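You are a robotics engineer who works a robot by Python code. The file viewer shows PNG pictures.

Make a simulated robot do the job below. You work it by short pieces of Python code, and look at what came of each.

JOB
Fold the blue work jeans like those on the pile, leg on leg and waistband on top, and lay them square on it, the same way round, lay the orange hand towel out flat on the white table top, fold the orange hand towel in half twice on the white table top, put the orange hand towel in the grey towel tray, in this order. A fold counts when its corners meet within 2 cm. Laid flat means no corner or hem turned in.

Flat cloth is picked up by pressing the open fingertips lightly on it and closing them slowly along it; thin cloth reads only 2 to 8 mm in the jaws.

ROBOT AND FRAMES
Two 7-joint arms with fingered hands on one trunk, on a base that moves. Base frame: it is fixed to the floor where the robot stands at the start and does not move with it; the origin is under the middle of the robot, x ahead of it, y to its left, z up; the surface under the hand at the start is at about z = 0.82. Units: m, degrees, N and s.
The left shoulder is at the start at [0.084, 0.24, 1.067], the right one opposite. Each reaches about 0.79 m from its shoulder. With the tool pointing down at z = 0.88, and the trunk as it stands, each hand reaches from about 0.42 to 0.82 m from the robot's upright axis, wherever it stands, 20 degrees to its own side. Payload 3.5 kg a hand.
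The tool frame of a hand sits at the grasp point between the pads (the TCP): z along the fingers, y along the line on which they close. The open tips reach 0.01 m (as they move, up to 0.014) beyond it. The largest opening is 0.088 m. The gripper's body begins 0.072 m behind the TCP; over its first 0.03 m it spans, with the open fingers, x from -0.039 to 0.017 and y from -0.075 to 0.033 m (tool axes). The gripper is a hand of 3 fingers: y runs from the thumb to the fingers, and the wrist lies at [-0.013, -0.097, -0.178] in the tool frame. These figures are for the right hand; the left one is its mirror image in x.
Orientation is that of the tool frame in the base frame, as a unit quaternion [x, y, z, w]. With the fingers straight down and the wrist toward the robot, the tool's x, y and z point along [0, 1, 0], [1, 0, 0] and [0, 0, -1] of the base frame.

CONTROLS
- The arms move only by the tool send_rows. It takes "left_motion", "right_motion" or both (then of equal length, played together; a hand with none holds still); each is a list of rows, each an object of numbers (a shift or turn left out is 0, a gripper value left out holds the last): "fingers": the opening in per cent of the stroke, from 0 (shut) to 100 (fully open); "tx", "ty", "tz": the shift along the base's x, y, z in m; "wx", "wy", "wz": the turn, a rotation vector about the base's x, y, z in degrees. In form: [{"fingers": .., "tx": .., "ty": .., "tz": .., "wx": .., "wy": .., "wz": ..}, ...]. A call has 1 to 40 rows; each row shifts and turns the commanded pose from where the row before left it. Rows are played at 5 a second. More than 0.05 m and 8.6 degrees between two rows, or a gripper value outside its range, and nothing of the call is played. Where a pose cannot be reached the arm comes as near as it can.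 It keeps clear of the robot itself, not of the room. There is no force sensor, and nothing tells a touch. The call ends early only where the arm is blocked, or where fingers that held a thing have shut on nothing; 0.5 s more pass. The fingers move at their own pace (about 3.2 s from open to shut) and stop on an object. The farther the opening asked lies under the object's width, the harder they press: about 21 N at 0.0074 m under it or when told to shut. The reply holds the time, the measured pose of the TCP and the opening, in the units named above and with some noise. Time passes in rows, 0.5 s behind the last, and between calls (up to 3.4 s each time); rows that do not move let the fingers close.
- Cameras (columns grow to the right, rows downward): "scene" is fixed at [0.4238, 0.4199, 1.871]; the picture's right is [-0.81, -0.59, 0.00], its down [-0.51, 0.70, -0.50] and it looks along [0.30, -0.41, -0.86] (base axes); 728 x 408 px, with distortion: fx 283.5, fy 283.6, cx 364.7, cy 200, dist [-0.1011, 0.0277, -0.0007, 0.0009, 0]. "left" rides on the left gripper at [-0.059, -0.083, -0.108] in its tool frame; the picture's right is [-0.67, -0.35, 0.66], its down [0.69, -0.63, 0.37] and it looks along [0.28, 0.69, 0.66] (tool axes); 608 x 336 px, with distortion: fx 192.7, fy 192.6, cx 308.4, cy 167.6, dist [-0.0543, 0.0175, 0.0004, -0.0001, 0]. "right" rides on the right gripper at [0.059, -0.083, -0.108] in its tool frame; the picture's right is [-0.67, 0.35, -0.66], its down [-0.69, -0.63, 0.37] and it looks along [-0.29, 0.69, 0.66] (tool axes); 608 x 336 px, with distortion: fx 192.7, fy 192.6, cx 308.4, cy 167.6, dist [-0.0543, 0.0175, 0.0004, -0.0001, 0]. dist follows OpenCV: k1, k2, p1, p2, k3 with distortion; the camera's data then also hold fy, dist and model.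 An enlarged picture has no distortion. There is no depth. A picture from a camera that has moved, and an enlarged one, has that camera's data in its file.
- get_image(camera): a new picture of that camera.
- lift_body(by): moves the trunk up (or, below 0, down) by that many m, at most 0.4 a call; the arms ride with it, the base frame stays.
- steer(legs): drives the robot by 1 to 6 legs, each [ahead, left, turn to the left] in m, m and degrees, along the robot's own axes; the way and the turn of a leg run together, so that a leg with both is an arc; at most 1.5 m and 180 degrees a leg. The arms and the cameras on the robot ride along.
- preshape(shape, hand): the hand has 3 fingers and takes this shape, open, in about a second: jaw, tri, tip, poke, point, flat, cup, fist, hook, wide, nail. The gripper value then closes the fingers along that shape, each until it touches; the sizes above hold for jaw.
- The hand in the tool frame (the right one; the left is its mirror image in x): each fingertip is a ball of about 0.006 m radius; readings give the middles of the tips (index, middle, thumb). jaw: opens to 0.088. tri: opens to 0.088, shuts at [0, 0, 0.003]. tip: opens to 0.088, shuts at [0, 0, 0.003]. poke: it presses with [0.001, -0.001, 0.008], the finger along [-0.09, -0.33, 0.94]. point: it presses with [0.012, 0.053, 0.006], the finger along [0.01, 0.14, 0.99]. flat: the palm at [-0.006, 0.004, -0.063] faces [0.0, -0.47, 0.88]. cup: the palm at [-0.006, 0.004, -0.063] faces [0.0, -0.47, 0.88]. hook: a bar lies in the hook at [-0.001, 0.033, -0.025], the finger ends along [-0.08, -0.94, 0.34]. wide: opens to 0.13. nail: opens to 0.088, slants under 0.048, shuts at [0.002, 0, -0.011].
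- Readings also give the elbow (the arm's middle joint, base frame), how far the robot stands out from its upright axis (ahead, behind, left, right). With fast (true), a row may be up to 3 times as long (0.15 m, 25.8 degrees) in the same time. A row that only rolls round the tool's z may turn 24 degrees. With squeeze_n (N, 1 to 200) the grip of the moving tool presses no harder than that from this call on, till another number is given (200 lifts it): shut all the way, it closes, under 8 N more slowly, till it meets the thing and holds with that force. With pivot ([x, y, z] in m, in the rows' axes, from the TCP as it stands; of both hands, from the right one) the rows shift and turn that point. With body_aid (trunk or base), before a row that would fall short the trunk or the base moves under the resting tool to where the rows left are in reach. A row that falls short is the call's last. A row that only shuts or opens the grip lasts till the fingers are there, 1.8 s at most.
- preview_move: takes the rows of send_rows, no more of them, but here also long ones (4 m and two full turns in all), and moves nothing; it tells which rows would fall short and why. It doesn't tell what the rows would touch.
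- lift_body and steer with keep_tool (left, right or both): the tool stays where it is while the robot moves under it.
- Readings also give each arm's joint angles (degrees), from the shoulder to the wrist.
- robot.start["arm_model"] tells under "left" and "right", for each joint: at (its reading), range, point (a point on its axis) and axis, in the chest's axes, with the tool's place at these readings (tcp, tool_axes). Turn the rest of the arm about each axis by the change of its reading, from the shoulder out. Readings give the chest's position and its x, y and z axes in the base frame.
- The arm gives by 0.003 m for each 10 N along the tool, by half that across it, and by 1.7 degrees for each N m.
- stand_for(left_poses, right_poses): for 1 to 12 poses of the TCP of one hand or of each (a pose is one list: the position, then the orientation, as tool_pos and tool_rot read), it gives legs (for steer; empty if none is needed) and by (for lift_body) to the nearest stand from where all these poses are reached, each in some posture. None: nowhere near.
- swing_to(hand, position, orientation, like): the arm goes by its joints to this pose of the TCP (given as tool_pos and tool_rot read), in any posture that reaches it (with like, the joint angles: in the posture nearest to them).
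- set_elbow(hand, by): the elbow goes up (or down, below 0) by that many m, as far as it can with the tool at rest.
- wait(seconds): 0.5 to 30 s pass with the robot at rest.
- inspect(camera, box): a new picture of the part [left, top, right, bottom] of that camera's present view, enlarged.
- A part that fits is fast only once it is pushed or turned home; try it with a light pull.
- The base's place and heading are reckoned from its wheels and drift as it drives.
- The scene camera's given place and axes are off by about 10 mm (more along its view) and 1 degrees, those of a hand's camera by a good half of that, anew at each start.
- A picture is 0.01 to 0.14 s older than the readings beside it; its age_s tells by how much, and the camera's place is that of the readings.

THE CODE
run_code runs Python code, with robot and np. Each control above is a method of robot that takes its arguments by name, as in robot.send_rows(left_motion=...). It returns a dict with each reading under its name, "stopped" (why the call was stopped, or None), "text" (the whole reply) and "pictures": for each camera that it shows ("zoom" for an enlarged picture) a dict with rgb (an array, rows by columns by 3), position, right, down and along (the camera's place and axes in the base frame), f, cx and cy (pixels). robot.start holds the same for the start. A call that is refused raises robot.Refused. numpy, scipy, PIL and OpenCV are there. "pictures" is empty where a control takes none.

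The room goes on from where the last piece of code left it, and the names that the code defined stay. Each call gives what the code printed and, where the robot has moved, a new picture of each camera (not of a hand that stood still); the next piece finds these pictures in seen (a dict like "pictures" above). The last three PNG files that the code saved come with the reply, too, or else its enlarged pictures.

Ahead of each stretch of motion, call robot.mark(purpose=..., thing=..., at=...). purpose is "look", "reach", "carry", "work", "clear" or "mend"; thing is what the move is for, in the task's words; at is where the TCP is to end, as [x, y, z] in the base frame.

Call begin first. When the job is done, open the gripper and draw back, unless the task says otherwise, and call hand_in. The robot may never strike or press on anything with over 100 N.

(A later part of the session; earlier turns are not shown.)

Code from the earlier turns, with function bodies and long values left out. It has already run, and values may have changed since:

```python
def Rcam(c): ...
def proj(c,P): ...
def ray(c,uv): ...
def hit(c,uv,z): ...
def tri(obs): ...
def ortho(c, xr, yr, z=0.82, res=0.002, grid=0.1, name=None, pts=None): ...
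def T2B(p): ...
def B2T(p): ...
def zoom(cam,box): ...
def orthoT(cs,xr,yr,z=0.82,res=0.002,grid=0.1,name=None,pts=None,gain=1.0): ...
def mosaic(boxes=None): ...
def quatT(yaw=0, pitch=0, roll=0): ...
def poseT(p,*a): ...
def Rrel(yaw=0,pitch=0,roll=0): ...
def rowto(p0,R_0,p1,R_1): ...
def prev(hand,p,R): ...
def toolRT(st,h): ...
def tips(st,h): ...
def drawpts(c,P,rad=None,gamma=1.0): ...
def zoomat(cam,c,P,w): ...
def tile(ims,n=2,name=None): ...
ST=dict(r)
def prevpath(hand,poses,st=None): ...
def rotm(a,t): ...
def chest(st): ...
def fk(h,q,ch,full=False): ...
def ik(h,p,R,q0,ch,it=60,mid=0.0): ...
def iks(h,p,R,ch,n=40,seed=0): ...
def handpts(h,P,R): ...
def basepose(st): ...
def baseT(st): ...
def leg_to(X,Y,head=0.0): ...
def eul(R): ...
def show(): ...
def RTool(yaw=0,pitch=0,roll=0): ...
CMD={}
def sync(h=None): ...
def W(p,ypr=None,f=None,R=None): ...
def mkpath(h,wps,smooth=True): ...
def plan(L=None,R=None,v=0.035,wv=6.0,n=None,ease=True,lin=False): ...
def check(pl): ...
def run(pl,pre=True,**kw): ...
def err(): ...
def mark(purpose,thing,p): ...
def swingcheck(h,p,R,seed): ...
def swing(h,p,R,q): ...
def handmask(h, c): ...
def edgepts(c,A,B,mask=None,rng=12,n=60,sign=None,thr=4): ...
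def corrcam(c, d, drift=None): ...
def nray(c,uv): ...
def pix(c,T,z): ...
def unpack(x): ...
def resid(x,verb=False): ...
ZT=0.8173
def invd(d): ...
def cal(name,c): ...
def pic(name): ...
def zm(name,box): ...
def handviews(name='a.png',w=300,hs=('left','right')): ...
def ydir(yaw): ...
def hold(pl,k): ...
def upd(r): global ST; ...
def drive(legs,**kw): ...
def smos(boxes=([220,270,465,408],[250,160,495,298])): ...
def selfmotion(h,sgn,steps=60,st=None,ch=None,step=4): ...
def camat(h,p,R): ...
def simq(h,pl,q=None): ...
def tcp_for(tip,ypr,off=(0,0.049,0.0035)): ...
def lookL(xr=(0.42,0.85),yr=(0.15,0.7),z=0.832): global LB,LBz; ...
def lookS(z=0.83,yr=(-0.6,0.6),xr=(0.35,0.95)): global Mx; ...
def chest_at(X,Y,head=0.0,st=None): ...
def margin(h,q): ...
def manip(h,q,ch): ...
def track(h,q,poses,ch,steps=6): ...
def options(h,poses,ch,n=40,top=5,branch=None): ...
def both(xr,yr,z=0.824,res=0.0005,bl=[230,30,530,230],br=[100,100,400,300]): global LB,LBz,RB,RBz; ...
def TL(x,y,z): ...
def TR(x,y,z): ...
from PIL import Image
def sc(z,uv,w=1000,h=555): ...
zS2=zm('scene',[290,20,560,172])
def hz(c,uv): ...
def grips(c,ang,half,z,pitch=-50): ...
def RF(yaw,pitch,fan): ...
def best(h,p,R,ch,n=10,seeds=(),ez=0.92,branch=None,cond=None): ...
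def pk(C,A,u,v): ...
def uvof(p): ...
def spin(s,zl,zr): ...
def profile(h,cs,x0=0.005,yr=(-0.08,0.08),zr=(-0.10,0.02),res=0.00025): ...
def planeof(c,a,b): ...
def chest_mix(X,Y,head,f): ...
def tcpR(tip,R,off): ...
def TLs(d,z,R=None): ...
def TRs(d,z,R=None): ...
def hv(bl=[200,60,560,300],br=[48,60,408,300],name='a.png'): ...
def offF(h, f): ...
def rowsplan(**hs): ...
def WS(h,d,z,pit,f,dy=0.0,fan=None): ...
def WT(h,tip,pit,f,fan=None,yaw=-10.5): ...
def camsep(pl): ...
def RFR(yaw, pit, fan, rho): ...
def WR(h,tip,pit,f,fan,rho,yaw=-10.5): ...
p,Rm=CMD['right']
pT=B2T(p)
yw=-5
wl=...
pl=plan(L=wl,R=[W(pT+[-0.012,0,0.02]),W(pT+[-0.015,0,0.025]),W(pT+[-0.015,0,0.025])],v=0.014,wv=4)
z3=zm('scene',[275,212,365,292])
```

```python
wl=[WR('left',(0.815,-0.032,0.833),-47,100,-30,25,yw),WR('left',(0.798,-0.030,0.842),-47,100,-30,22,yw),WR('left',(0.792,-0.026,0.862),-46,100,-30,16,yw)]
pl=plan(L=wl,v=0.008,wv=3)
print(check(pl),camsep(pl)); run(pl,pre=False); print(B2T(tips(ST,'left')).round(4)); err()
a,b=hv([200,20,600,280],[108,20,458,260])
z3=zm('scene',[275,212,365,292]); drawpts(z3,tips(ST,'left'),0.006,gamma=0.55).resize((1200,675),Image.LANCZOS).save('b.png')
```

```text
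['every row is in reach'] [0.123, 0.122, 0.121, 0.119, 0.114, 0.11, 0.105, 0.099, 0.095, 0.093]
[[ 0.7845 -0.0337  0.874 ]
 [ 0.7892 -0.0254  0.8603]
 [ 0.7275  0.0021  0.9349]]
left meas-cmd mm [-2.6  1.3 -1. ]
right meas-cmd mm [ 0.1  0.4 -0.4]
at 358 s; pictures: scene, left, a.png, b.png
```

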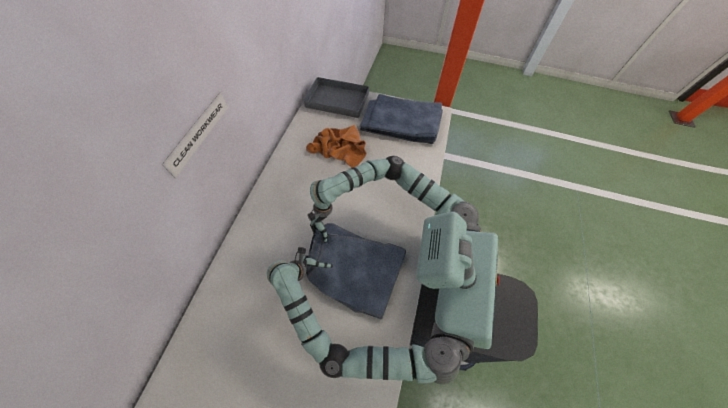

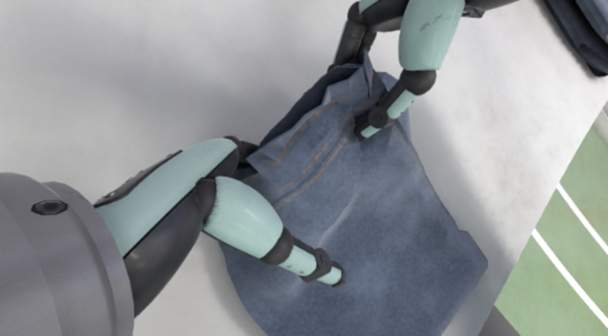

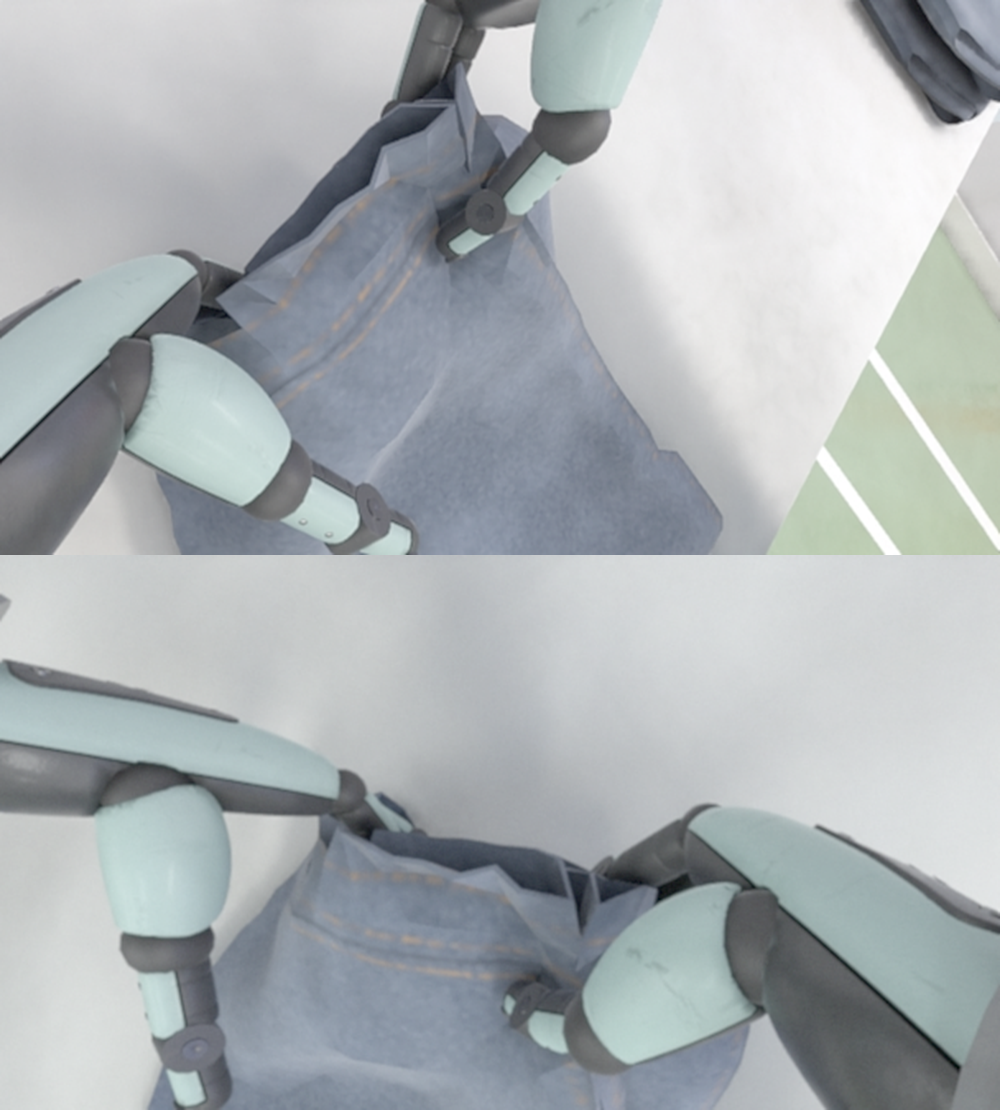

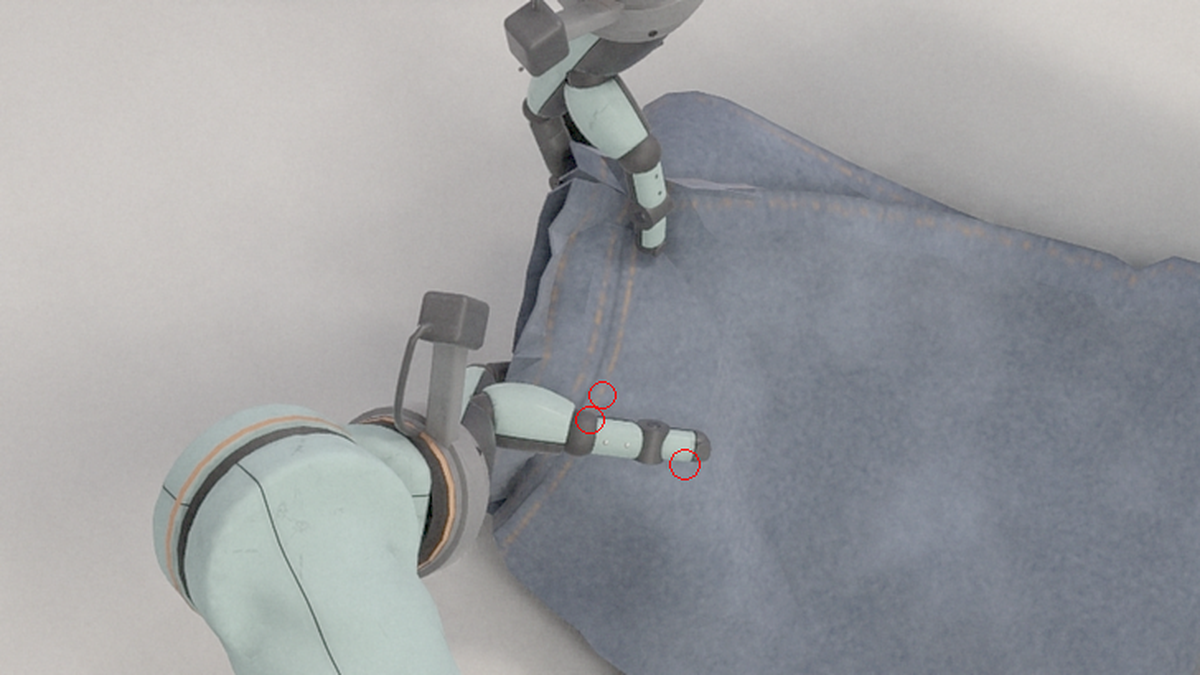

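```python
print(B2T(CMD['left'][0]))
pl=plan(L=[W((0.777,-0.007,0.905),R=RFR(yw,-44,-30,8),f=0)],n=9,ease=False)
for r_ in pl['left']['rows']: r_['fingers']=0
print(camsep(pl)); run(hold(pl,7),pre=False,squeeze_n=14); show(); err()
a,b=hv([200,20,600,280],[108,20,458,260])
z3=zm('scene',[275,212,365,292]); drawpts(z3,tips(ST,'left'),0.006,gamma=0.55).resize((1200,675),Image.LANCZOS).save('b.png')
```

```text
[ 0.76342864 -0.01595701  0.90234907]
[0.093, 0.092, 0.092, 0.091, 0.091, 0.091, 0.09, 0.09, 0.09]
t 363.8 base (array([ 0.1819, -0.0417]), np.float64(0.3)) chest z 0.9823
left [ 0.7752 -0.0057  0.9041] ypr [ 11.8 -50.2 -26.3] gap 0.0021 q [100, 42, -47, 70, 142, -116, 99] elb [0.61 0.28 0.98] 
    tips [[-0.0057, 0.0076, 0.0049], [0.0087, 0.0091, 0.0052], [-0.0003, -0.0156, 0.004]]
right [ 0.785  -0.0843  0.9194] ypr [-28.8 -45.   19.2] gap 0.0312 q [111, 52, -64, 79, 138, -103, 114] elb [ 0.6  -0.39  1.03] 
    tips [[0.0054, 0.0335, 0.0059], [-0.0098, 0.0117, 0.0049], [0.0018, -0.0086, 0.0011]]
left meas-cmd mm [-1.8  1.3 -0.9]
right meas-cmd mm [-0.   0.7 -0.6]
at 364 s; pictures: scene, left, a.png, b.png
```

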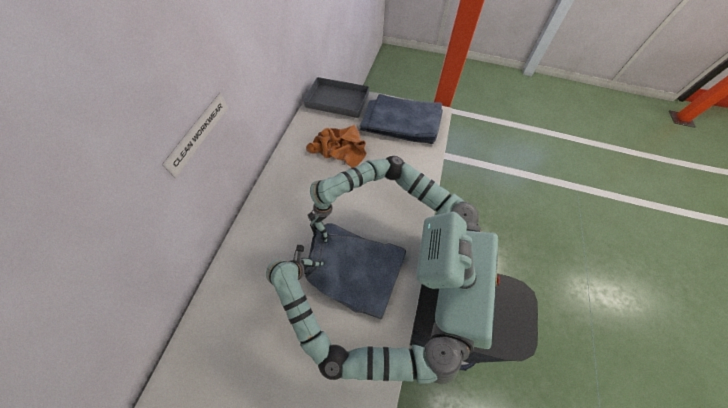

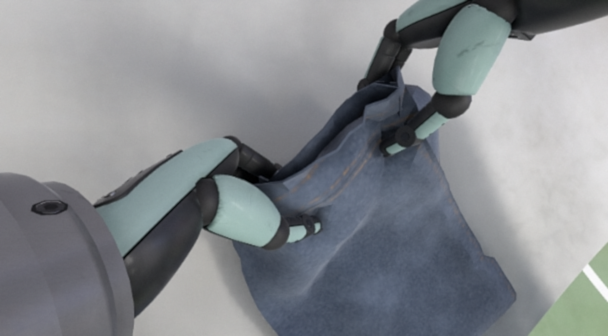

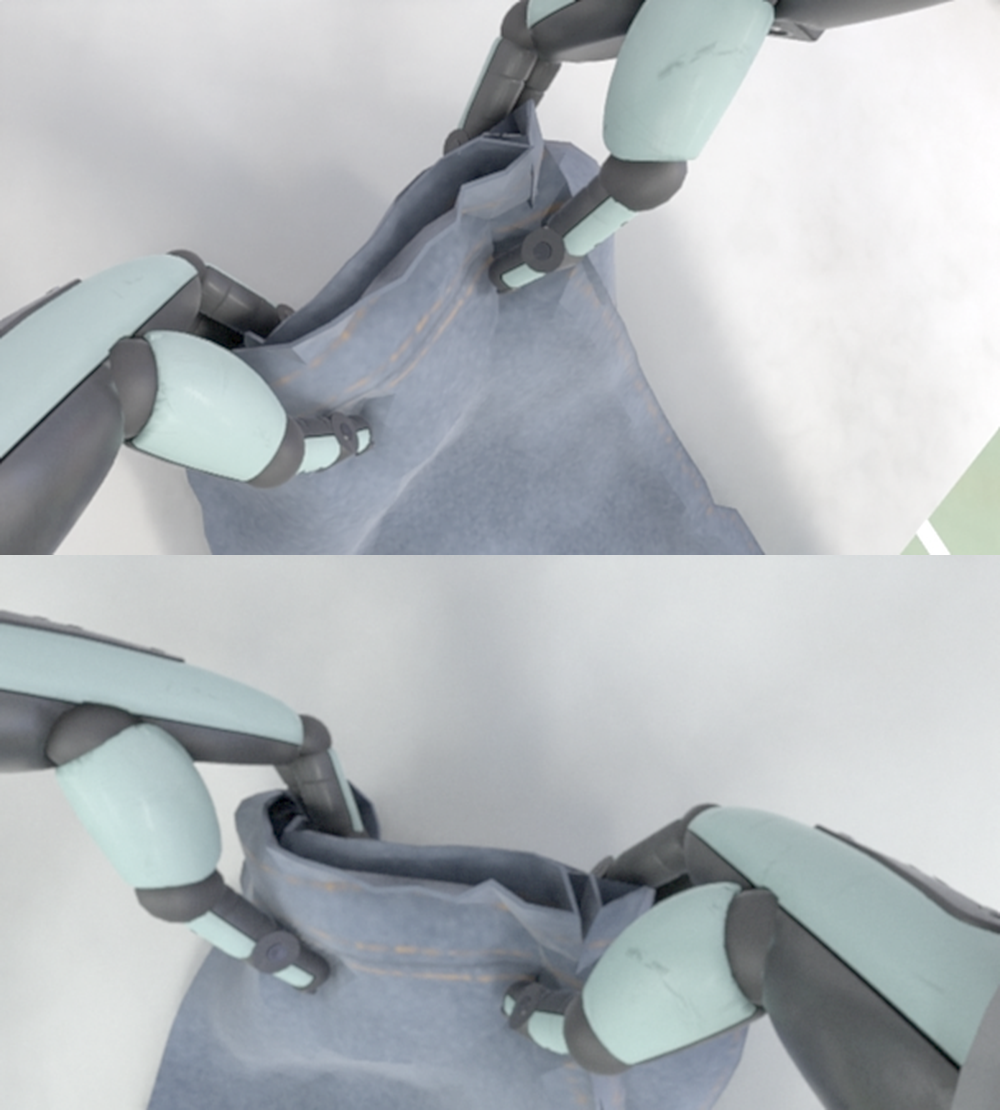

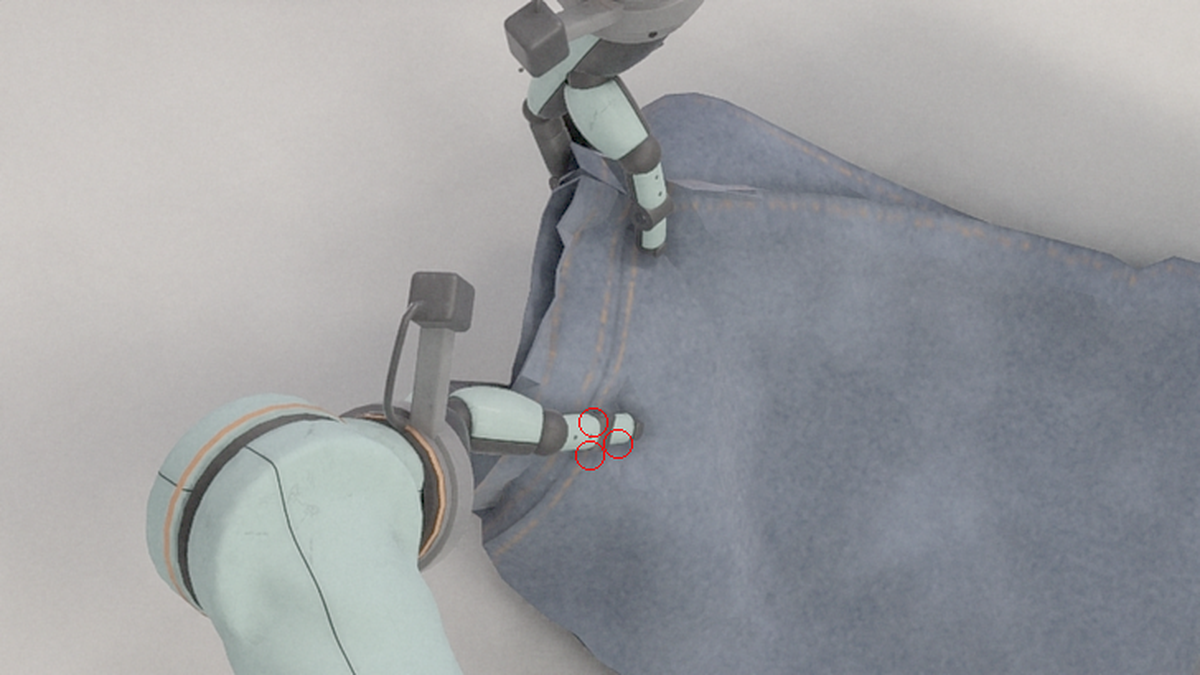

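```python
z1=zm('left',[230,130,350,200]);z2=zm('right',[180,110,300,180])
tile([drawpts(z,[],gamma=0.45).resize((1000,555),Image.LANCZOS) for z in (z1,z2)],1,'a.png')
```

```text
at 364 s; pictures: a.png
```

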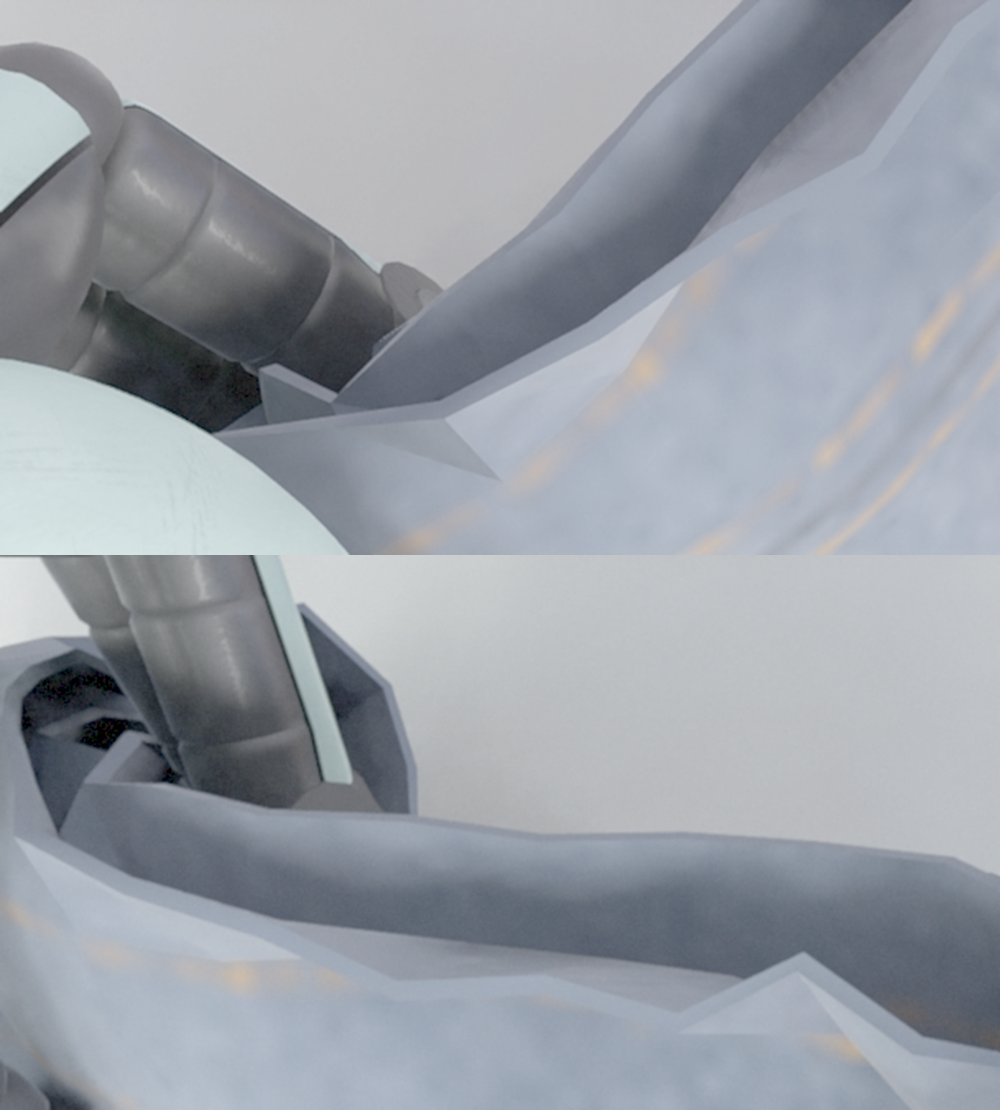

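```python
FL,FR=-28,26
def pairW(X,Yc,z,pit,yaw=0.0,half=0.040,dz=0.0):
    d=np.array([-np.sin(np.radians(yaw)),np.cos(np.radians(yaw)),0])
    c=np.array([X,Yc,z])
    return W(c+half*d+[0,0,dz],R=RF(yaw,pit,FL)),W(c-half*d,R=RF(yaw-3,pit,FR))
ws=[pairW(0.775,-0.045,0.95,-42,-3,dz=-0.004),pairW(0.745,-0.043,1.03,-30,-1),pairW(0.70,-0.042,1.105,-15),pairW(0.685,-0.042,1.125,-8)]
pl=plan(L=[w[0] for w in ws],R=[w[1] for w in ws],v=0.016,wv=3)
print(check(pl),min(camsep(pl)),len(pl['left']['rows']))
for h in pl: print(simq(h,pl)[-1])
mark('carry','blue work jeans',(0.685,-0.042,1.125))
run(pl); show(); err()
a,b=hv([200,20,600,336],[8,20,458,336])
z3=zm('scene',[285,202,425,322]); drawpts(z3,[],gamma=0.55).resize((1200,675),Image.LANCZOS).save('b.png')
```

```text
['every row is in reach'] 0.07 19
(array([ 126.,   59.,  -45.,  100.,  135., -117.,  126.]), array([0.57, 0.32, 1.12]), np.float64(0.207), np.float64(0.0))
(array([ 135.,   62.,  -58.,  100.,  135., -110.,  125.]), array([ 0.55, -0.41,  1.15]), np.float64(0.219), np.float64(0.0))
t 368.6 base (array([ 0.1819, -0.0417]), np.float64(0.3)) chest z 0.9818
left [ 6.8300e-01 -8.0000e-04  1.1238e+00] ypr [  3.8  -8.7 -27.8] gap 0.0023 q [127, 60, -45, 101, 135, -116, 126] elb [0.56 0.32 1.12] 
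    tips [[-0.0027, 0.0062, 0.0033], [0.0096, 0.0068, 0.0042], [0.0, -0.0123, 0.0025]]
right [ 0.6854 -0.0816  1.1252] ypr [-6.8 -8.8 25.6] gap 0.0312 q [136, 63, -58, 100, 136, -110, 124] elb [ 0.54 -0.41  1.15] 
    tips [[0.0054, 0.0335, 0.0059], [-0.0103, 0.0128, 0.0065], [0.0027, -0.0075, -0.0004]]
left meas-cmd mm [-2.   1.2 -1.2]
right meas-cmd mm [0.4 0.4 0.2]
at 369 s; pictures: scene, right, left, a.png, b.png
```

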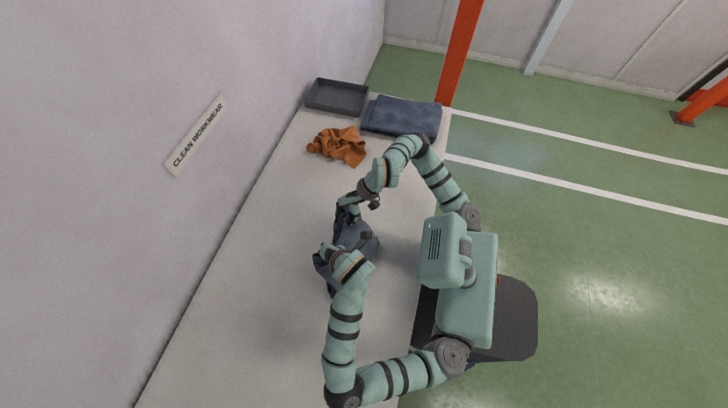

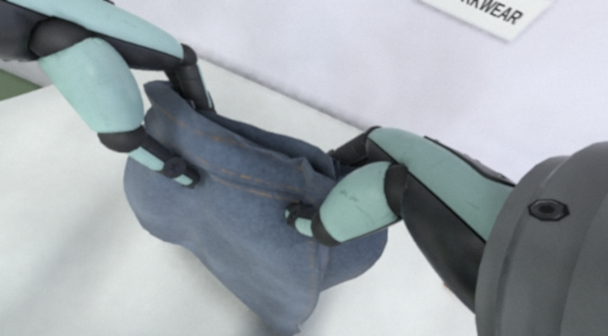

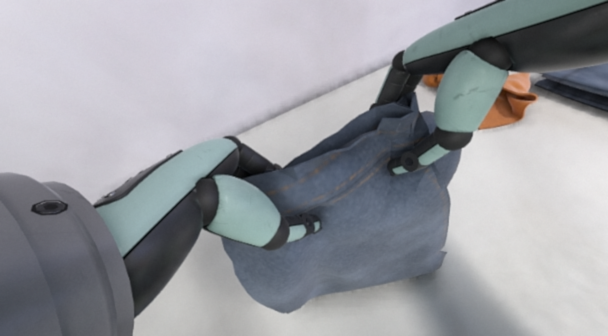

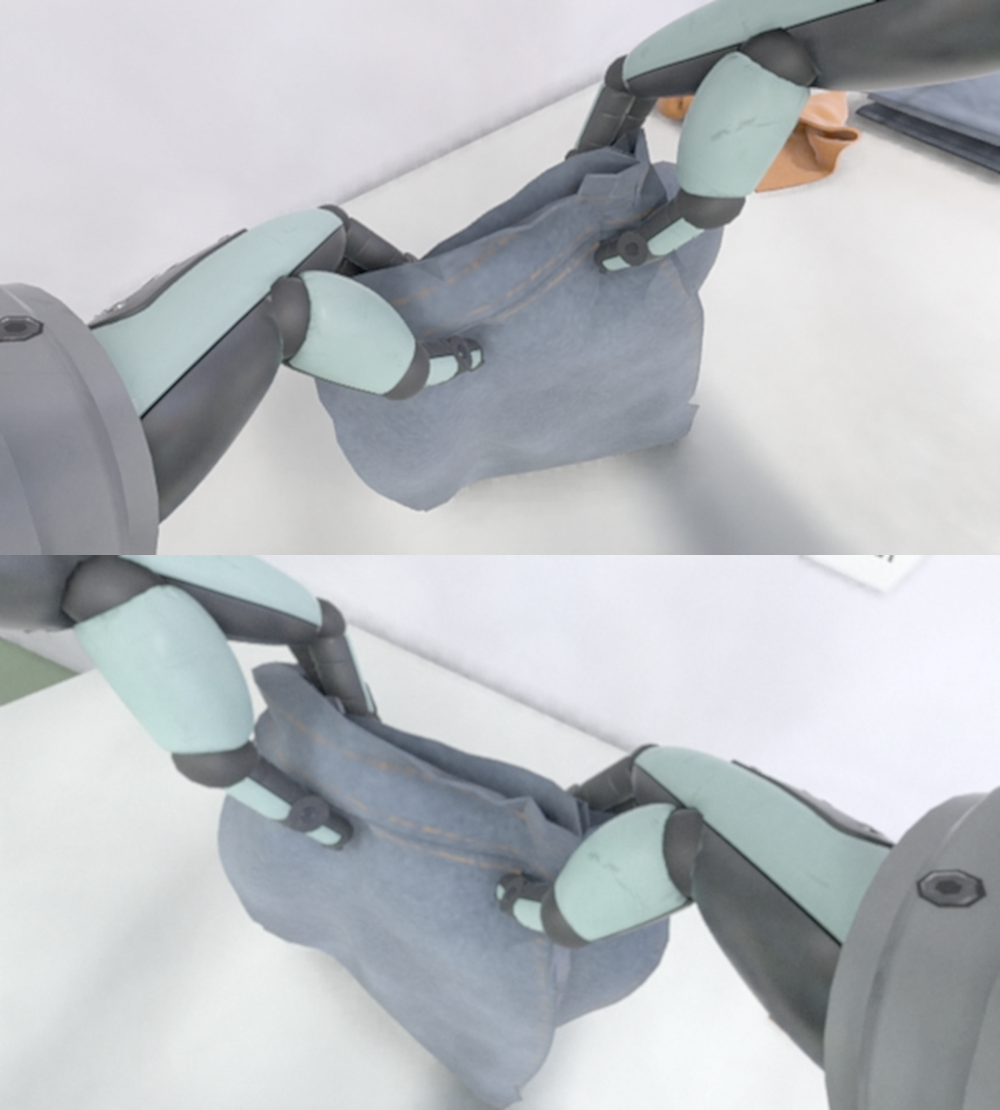

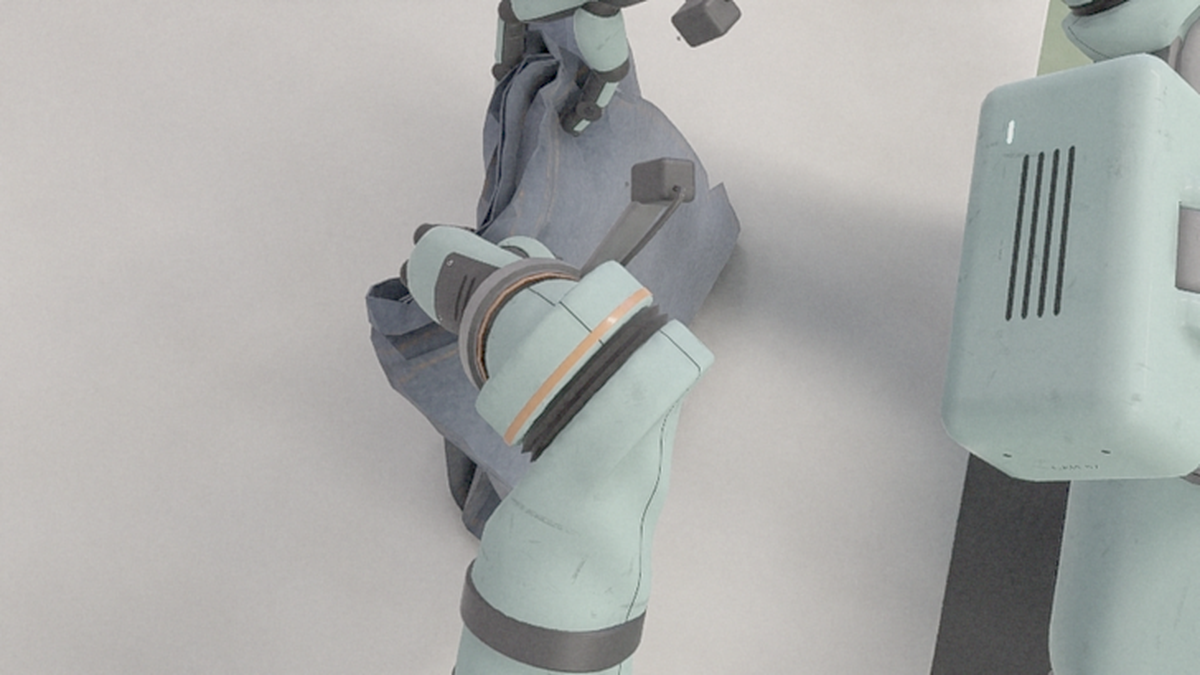

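```python
P,e=tri([(a,sc(a,(690,437))),(b,sc(b,(512,1105-555)))]);print('hip right',B2T(P).round(4),np.round(e,4))
P,e=tri([(a,sc(a,(690,437))),(z3,sc(z3,(741,236),1200,675))]);print('hip right S',B2T(P).round(4),np.round(e,4))
for u in [(425,510),(465,487)]:
  for v in [(250,912),(280,940),(330,950)]:
    P,e=tri([(a,sc(a,u)),(b,sc(b,(v[0],v[1]-555)))]);print(u,v,B2T(P).round(4),np.round(e,4))
k1=zm('left',[380,80,500,190]);k2=zm('right',[300,190,420,310]); k3=zm('scene',[320,185,380,235]); k4=zm('scene',[305,240,365,305])
tile([drawpts(z,[],gamma=0.5).resize((800,444),Image.LANCZOS) for z in (k1,k2,k3,k4)],2,'a.png')
```

```text
hip right [ 0.5884 -0.1893  0.7577] [0.0047 0.0047]
hip right S [ 0.587  -0.1721  0.8069] [0.0013 0.0013]
(425, 510) (250, 912) [0.6367 0.0748 1.0002] [0.0011 0.0011]
(425, 510) (280, 940) [0.6415 0.1268 0.8312] [0.0043 0.0043]
(425, 510) (330, 950) [ 0.7314  0.5514 -0.5266] [0.0038 0.0038]
(465, 487) (250, 912) [0.6321 0.0298 1.0772] [0.0008 0.0008]
(465, 487) (280, 940) [0.6333 0.0433 1.0066] [0.0024 0.0024]
(465, 487) (330, 950) [0.6492 0.0829 0.8063] [0.0011 0.0011]
at 369 s; pictures: a.png
```

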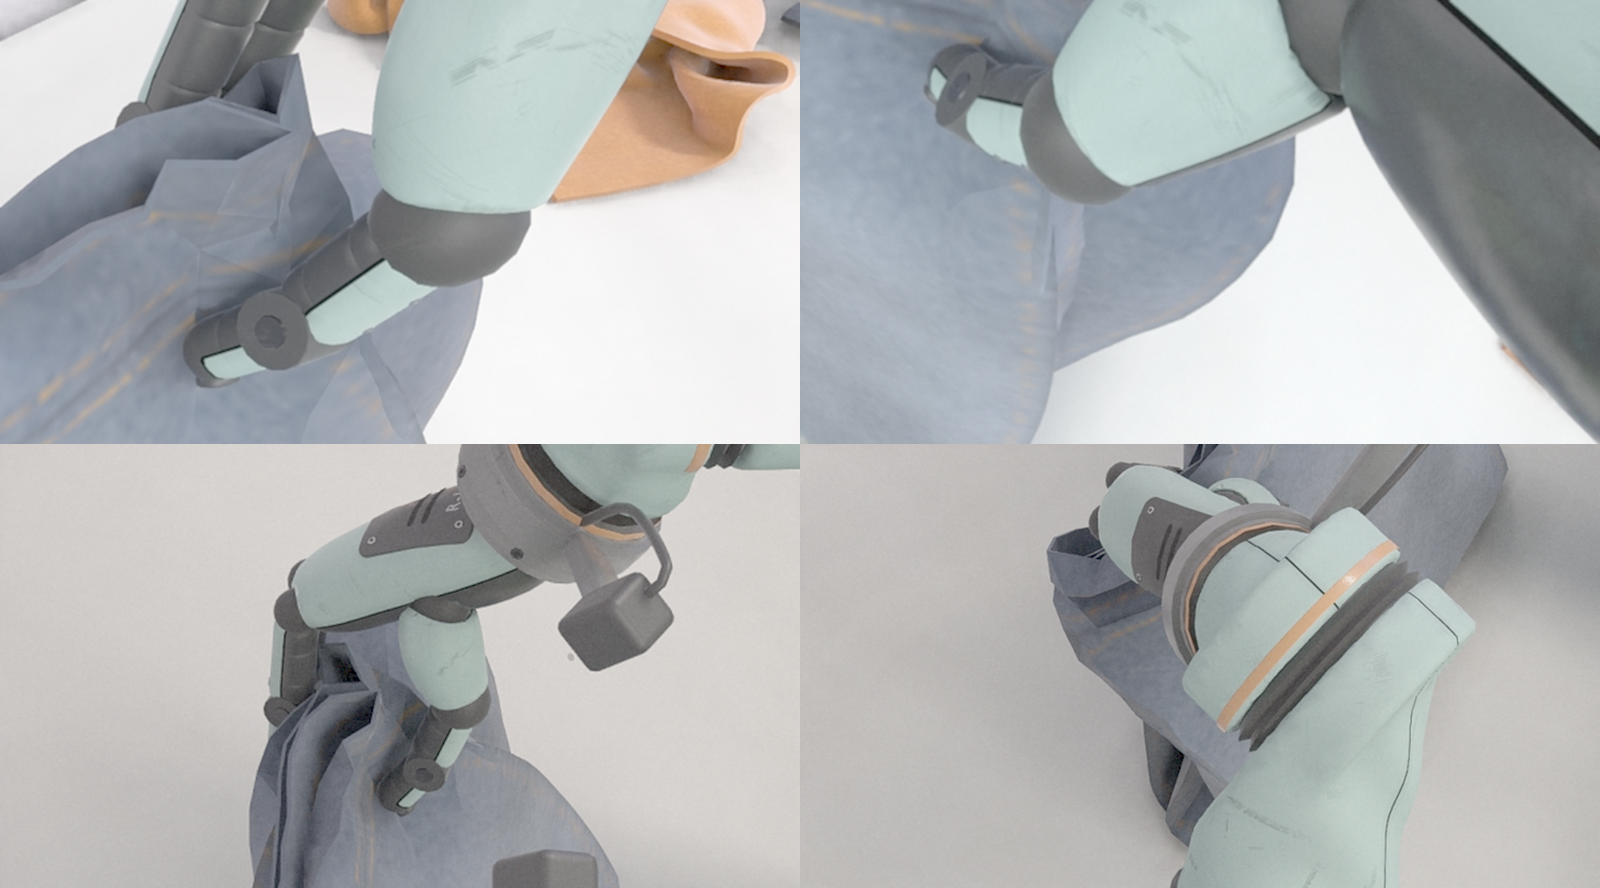

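```python
mark('carry','blue work jeans',(0.685,-0.042,1.255))
r=upd(robot.lift_body(by=0.13)); print(r['stopped']); sync(); show()
a,b=hv([200,20,600,336],[8,20,458,336])
z3=zm('scene',[270,172,430,322]); drawpts(z3,[],gamma=0.55).resize((1200,675),Image.LANCZOS).save('b.png')
```

```text
None
t 371.3 base (array([ 0.1818, -0.0416]), np.float64(0.3)) chest z 1.1292
left [ 6.8450e-01 -6.0000e-04  1.2515e+00] ypr [  4.2  -8.8 -27.5] gap 0.0023 q [120, 60, -64, 94, 129, -95, 107] elb [0.49 0.33 1.3 ] 
    tips [[-0.0027, 0.0062, 0.0033], [0.0096, 0.0068, 0.0042], [0.0011, -0.0118, 0.0026]]
right [ 0.6871 -0.0813  1.2535] ypr [-7.  -9.3 25.6] gap 0.0312 q [125, 59, -69, 92, 130, -95, 109] elb [ 0.48 -0.4   1.31] 
    tips [[0.0054, 0.0335, 0.0059], [-0.0103, 0.0128, 0.0065], [0.0027, -0.0075, -0.0004]]
at 373 s; pictures: scene, right, left, a.png, b.png
```

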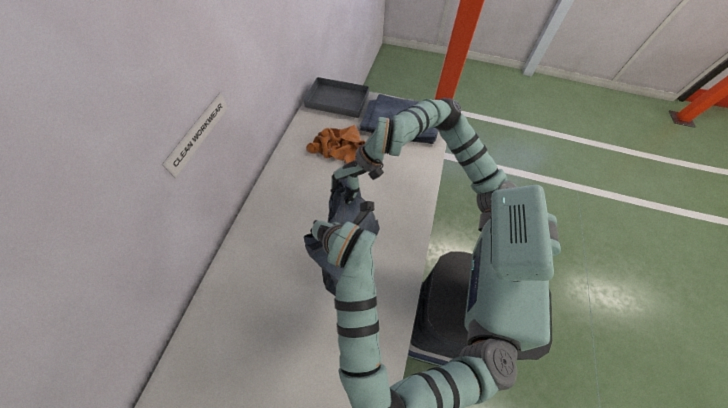

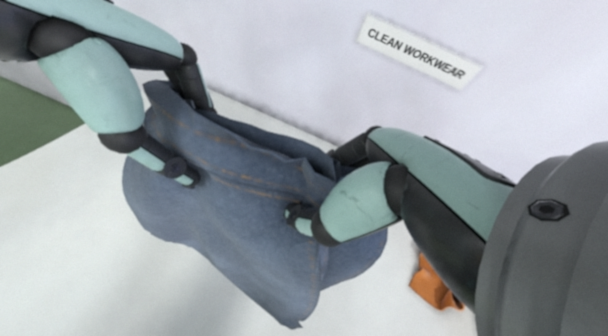

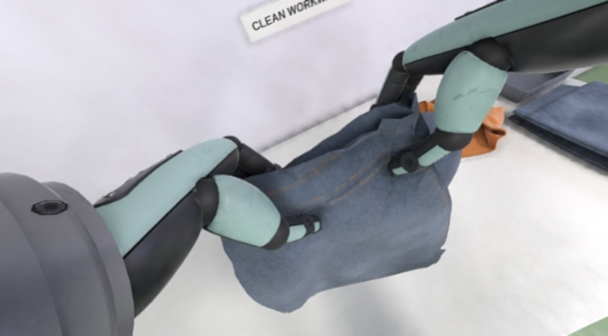

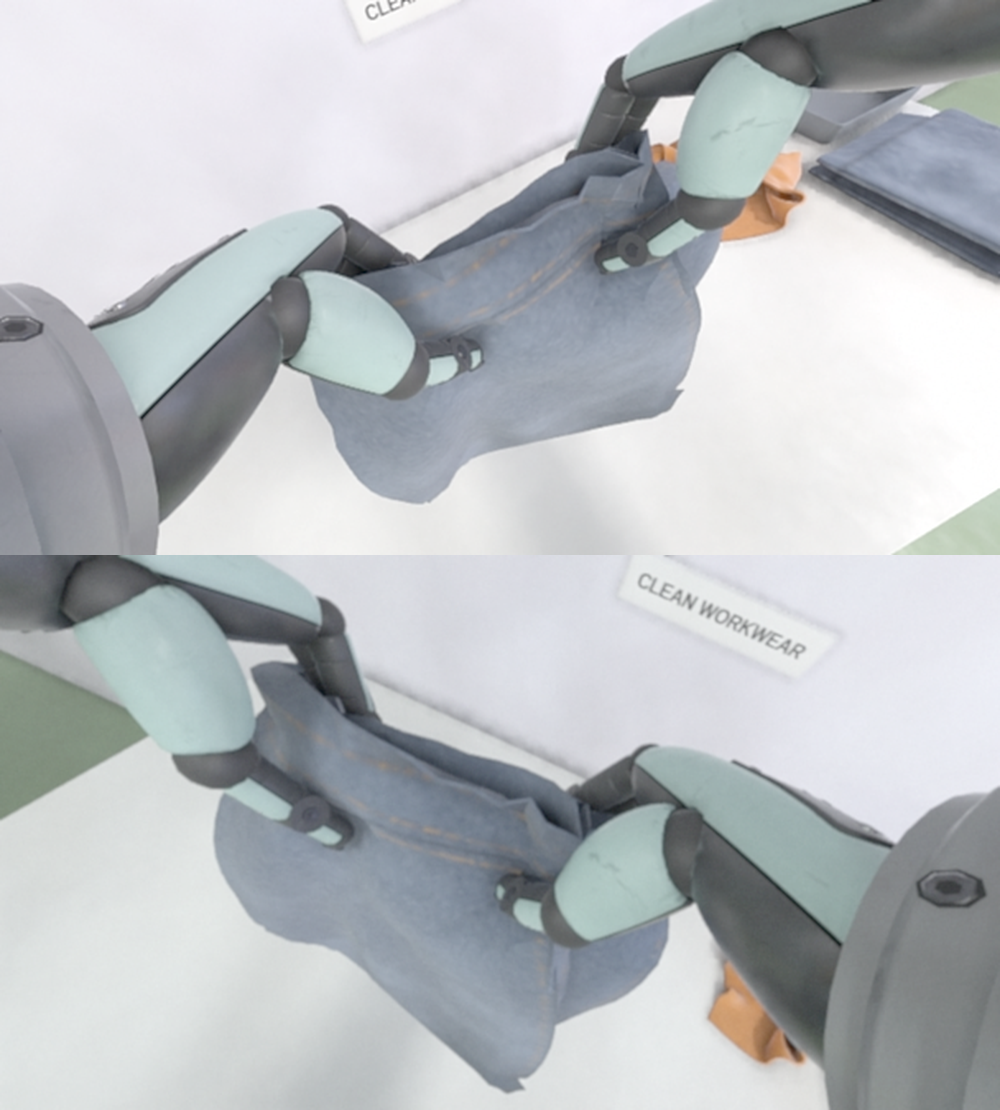

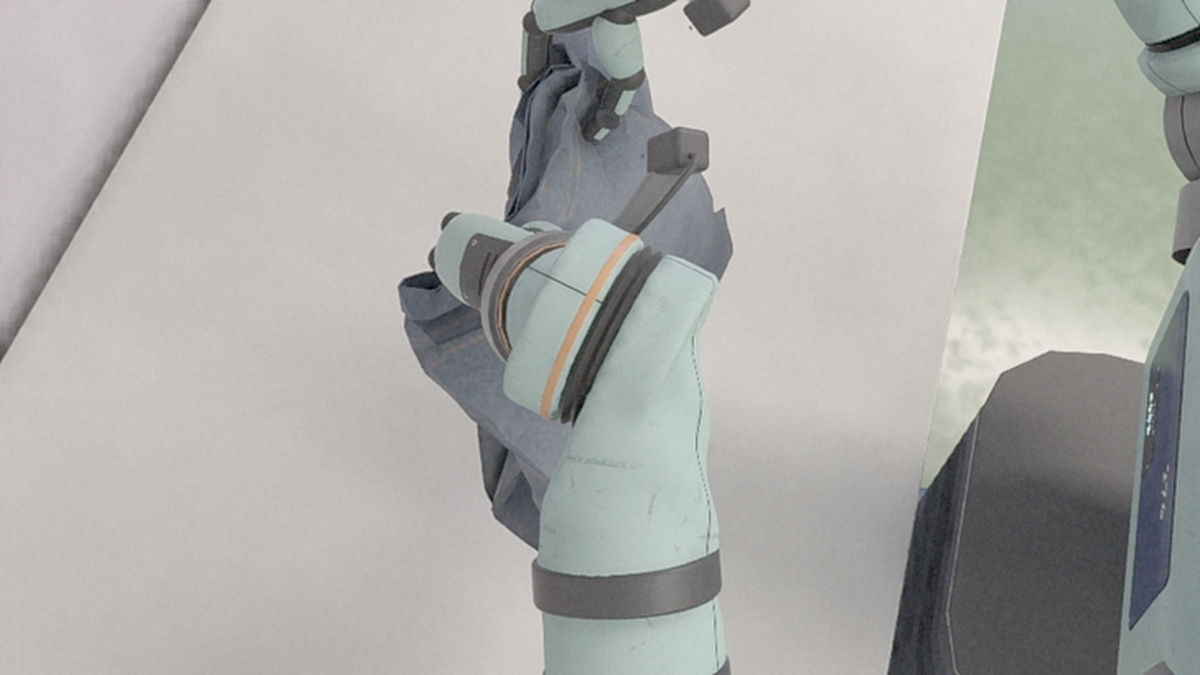

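```python
P,e=tri([(a,sc(a,(670,410))),(z3,sc(z3,(733,247),1200,675))]);print('hip right S',B2T(P).round(4),np.round(e,4))
P,e=tri([(b,sc(b,(508,1090-555))),(z3,sc(z3,(733,247),1200,675))]);print('hip right S2',B2T(P).round(4),np.round(e,4))
P,e=tri([(a,sc(a,(470,460))),(b,sc(b,(328,946-555)))]);print('hip left',B2T(P).round(4),np.round(e,4))
for z in (0.91,0.93,0.95): print(z,B2T(hit(a,sc(a,(470,460)),z)).round(3),B2T(hit(a,sc(a,(670,410)),z)).round(3),B2T(hit(b,sc(b,(328,946-555)),z)).round(3),B2T(hit(b,sc(b,(508,1090-555)),z)).round(3))
print(leg_to(0.05,-0.848,0.0))
```

```text
hip right S [ 0.6075 -0.1704  0.9541] [0.0113 0.0113]
hip right S2 [ 0.6009 -0.1603  0.9866] [0.0049 0.0049]
hip left [0.6496 0.0469 1.0549] [0.0062 0.0062]
0.91 [0.671 0.073 0.91 ] [ 0.617 -0.18   0.91 ] [0.653 0.098 0.91 ] [ 0.602 -0.174  0.91 ]
0.93 [0.669 0.069 0.93 ] [ 0.617 -0.172  0.93 ] [0.652 0.091 0.93 ] [ 0.603 -0.17   0.93 ]
0.95 [0.667 0.066 0.95 ] [ 0.617 -0.165  0.95 ] [0.65  0.083 0.95 ] [ 0.604 -0.166  0.95 ]
[-0.13391552648931532, -0.8060152114861868, -0.3000000000000007]
at 373 s; pictures: none, as the robot has not moved
```

```python
mark('carry','blue work jeans',(0.55,-0.85,1.255))
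r=drive([leg_to(0.05,-0.848,0.0)]); print(r['stopped']); sync(); show()
a,b=hv([200,20,600,336],[8,20,458,336])
z3=zm('scene',[330,50,500,150]); drawpts(z3,[],gamma=0.6).resize((1200,675),Image.LANCZOS).save('b.png')
```

```text
STOPPED stopped in leg 1: the robot was blocked (the scanner: something stands in an arm's way); the commanded pose is now the measured one
NOTE stopped in leg 1 the robot was blocked (the scanner: something stands in an arm's way); the commanded pose is now the measured one
stopped in leg 1: the robot was blocked (the scanner: something stands in an arm's way); the commanded pose is now the measured one
t 381.6 base (array([ 0.0722, -0.7312]), np.float64(0.6)) chest z 1.1293
left [ 0.5728 -0.6821  1.2536] ypr [  4.5  -9.  -27.7] gap 0.0023 q [120, 60, -63, 93, 129, -95, 107] elb [ 0.37 -0.36  1.3 ] 
    tips [[-0.0027, 0.0062, 0.0033], [0.0096, 0.0068, 0.0042], [0.0011, -0.0118, 0.0026]]
right [ 0.5755 -0.7627  1.2548] ypr [-6.7 -9.1 25.6] gap 0.0312 q [125, 59, -69, 92, 130, -95, 109] elb [ 0.38 -1.09  1.31] 
    tips [[0.0054, 0.0335, 0.0059], [-0.0103, 0.0128, 0.0065], [0.0027, -0.0075, -0.0004]]
at 382 s; pictures: scene, right, left, a.png, b.png
```

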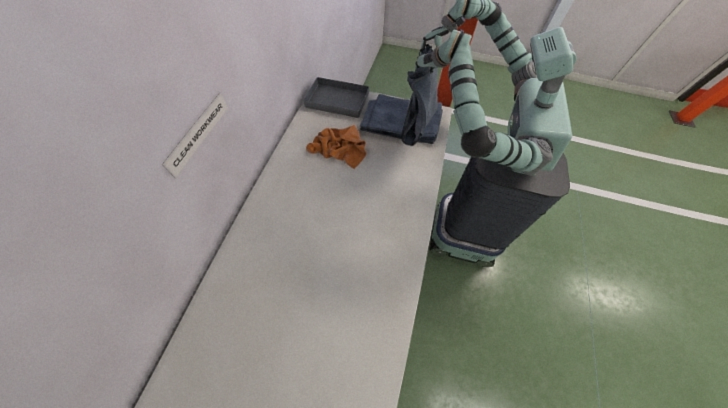

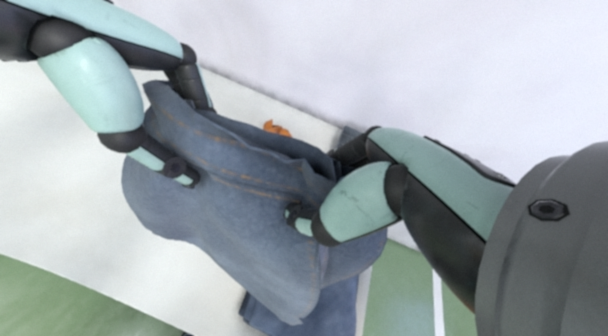

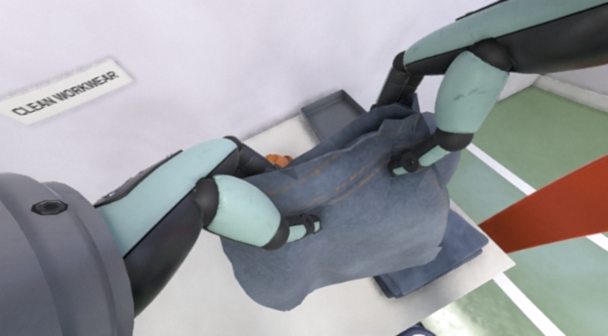

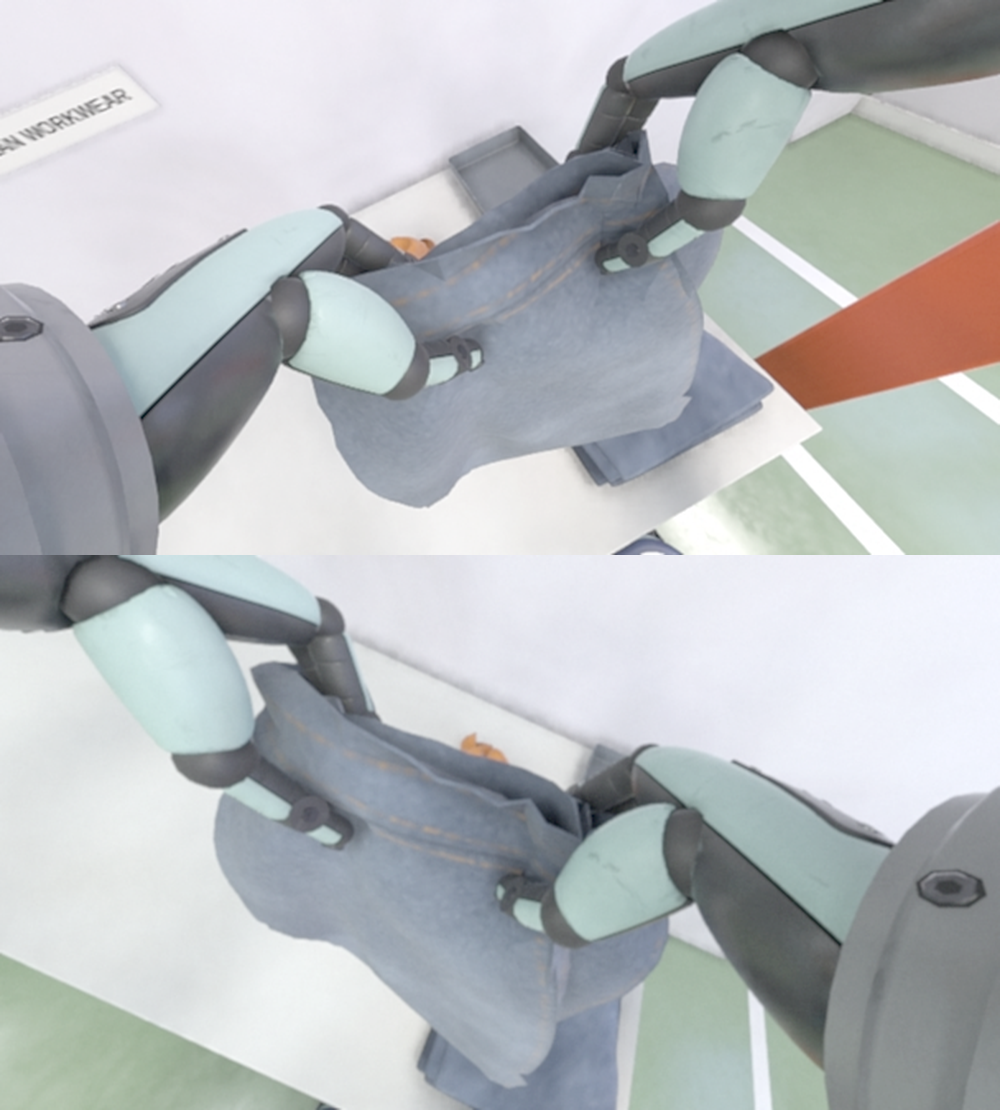

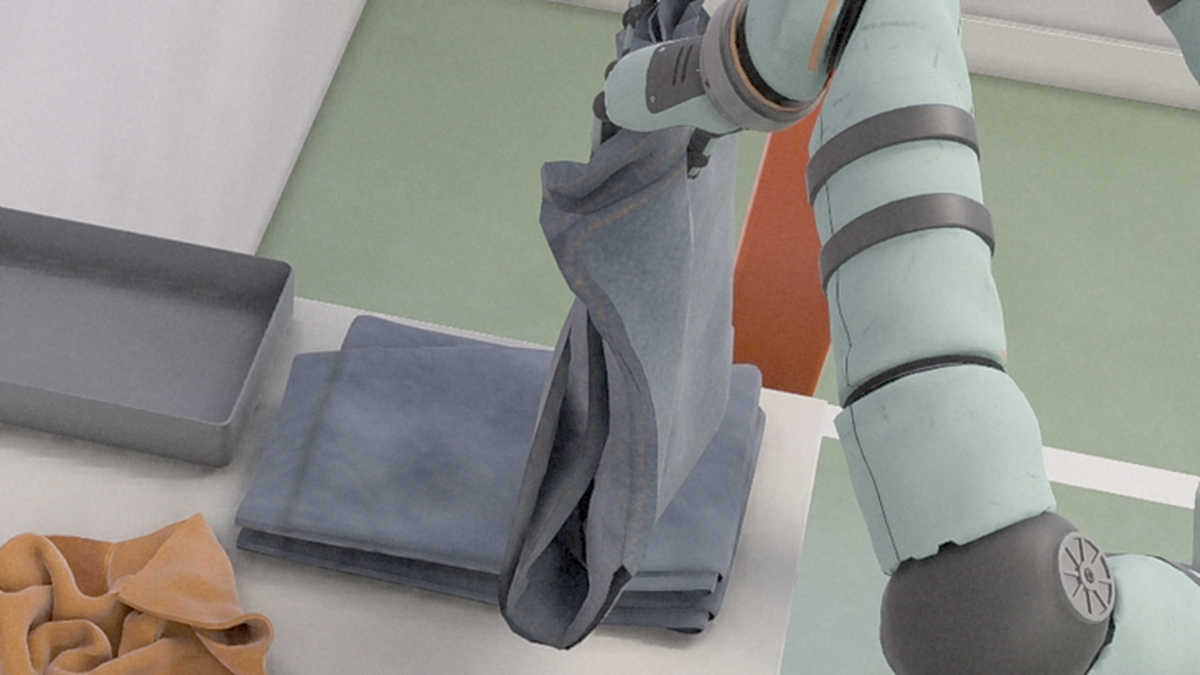

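```python
def vplane(c,uvs):
    vs=[B2T(ray(c,u))[:2] for u in uvs]; v=np.mean([x/np.linalg.norm(x) for x in vs],0); return B2T(np.array(c['position']))[:2],v/np.linalg.norm(v),[round(float(np.degrees(np.arctan2(x[1],x[0]))),2) for x in vs]
A1=vplane(a,[sc(a,(757,360)),sc(a,(1000,222))]);A2=vplane(a,[sc(a,(807,408)),sc(a,(1000,362))])
B1=vplane(zS2,[sc(zS2,(778,10),1300,730),sc(zS2,(672,412),1300,730)]);B2=vplane(zS2,[sc(zS2,(888,10),1300,730),sc(zS2,(744,434),1300,730)])
print(A1,A2,B1,B2,sep='\n')
for A in (A1,A2):
  for B in (B1,B2):
    t=np.linalg.solve(np.c_[A[1],-B[1]],B[0]-A[0]); print((A[0]+t[0]*A[1]).round(3))
print('table corner',B2T(hit(a,sc(a,(822,428)),ZT)).round(3), B2T(hit(z3,sc(z3,(826,402),1200,675),ZT)).round(3))
print(ST['stands out'])
pl1=zm('left',[350,170,540,320]); pr1=zm('right',[220,230,400,336])
tile([drawpts(z,[],gamma=0.7).resize((1000,555),Image.LANCZOS) for z in (pl1,pr1)],1,'a.png')
```

```text
(array([ 0.51027711, -0.68834924]), array([ 0.0024303 , -0.99999705]), [-90.13, -89.59])
(array([ 0.51027711, -0.68834924]), array([-0.2021097 , -0.97936289]), [-101.51, -101.81])
(array([0.5470961 , 0.24325827]), array([-0.04120529, -0.9991507 ]), [-92.26, -92.46])
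(array([0.5470961 , 0.24325827]), array([-0.11194835, -0.99371403]), [-96.39, -96.47])
[ 0.51  -0.652]
[ 0.509 -0.096]
[ 0.508 -0.698]
[ 0.36  -1.415]
table corner [ 0.411 -1.049  0.817] [ 0.392 -1.035  0.817]
[0.55, 0.26, 0.44, 0.43]
at 382 s; pictures: a.png
```

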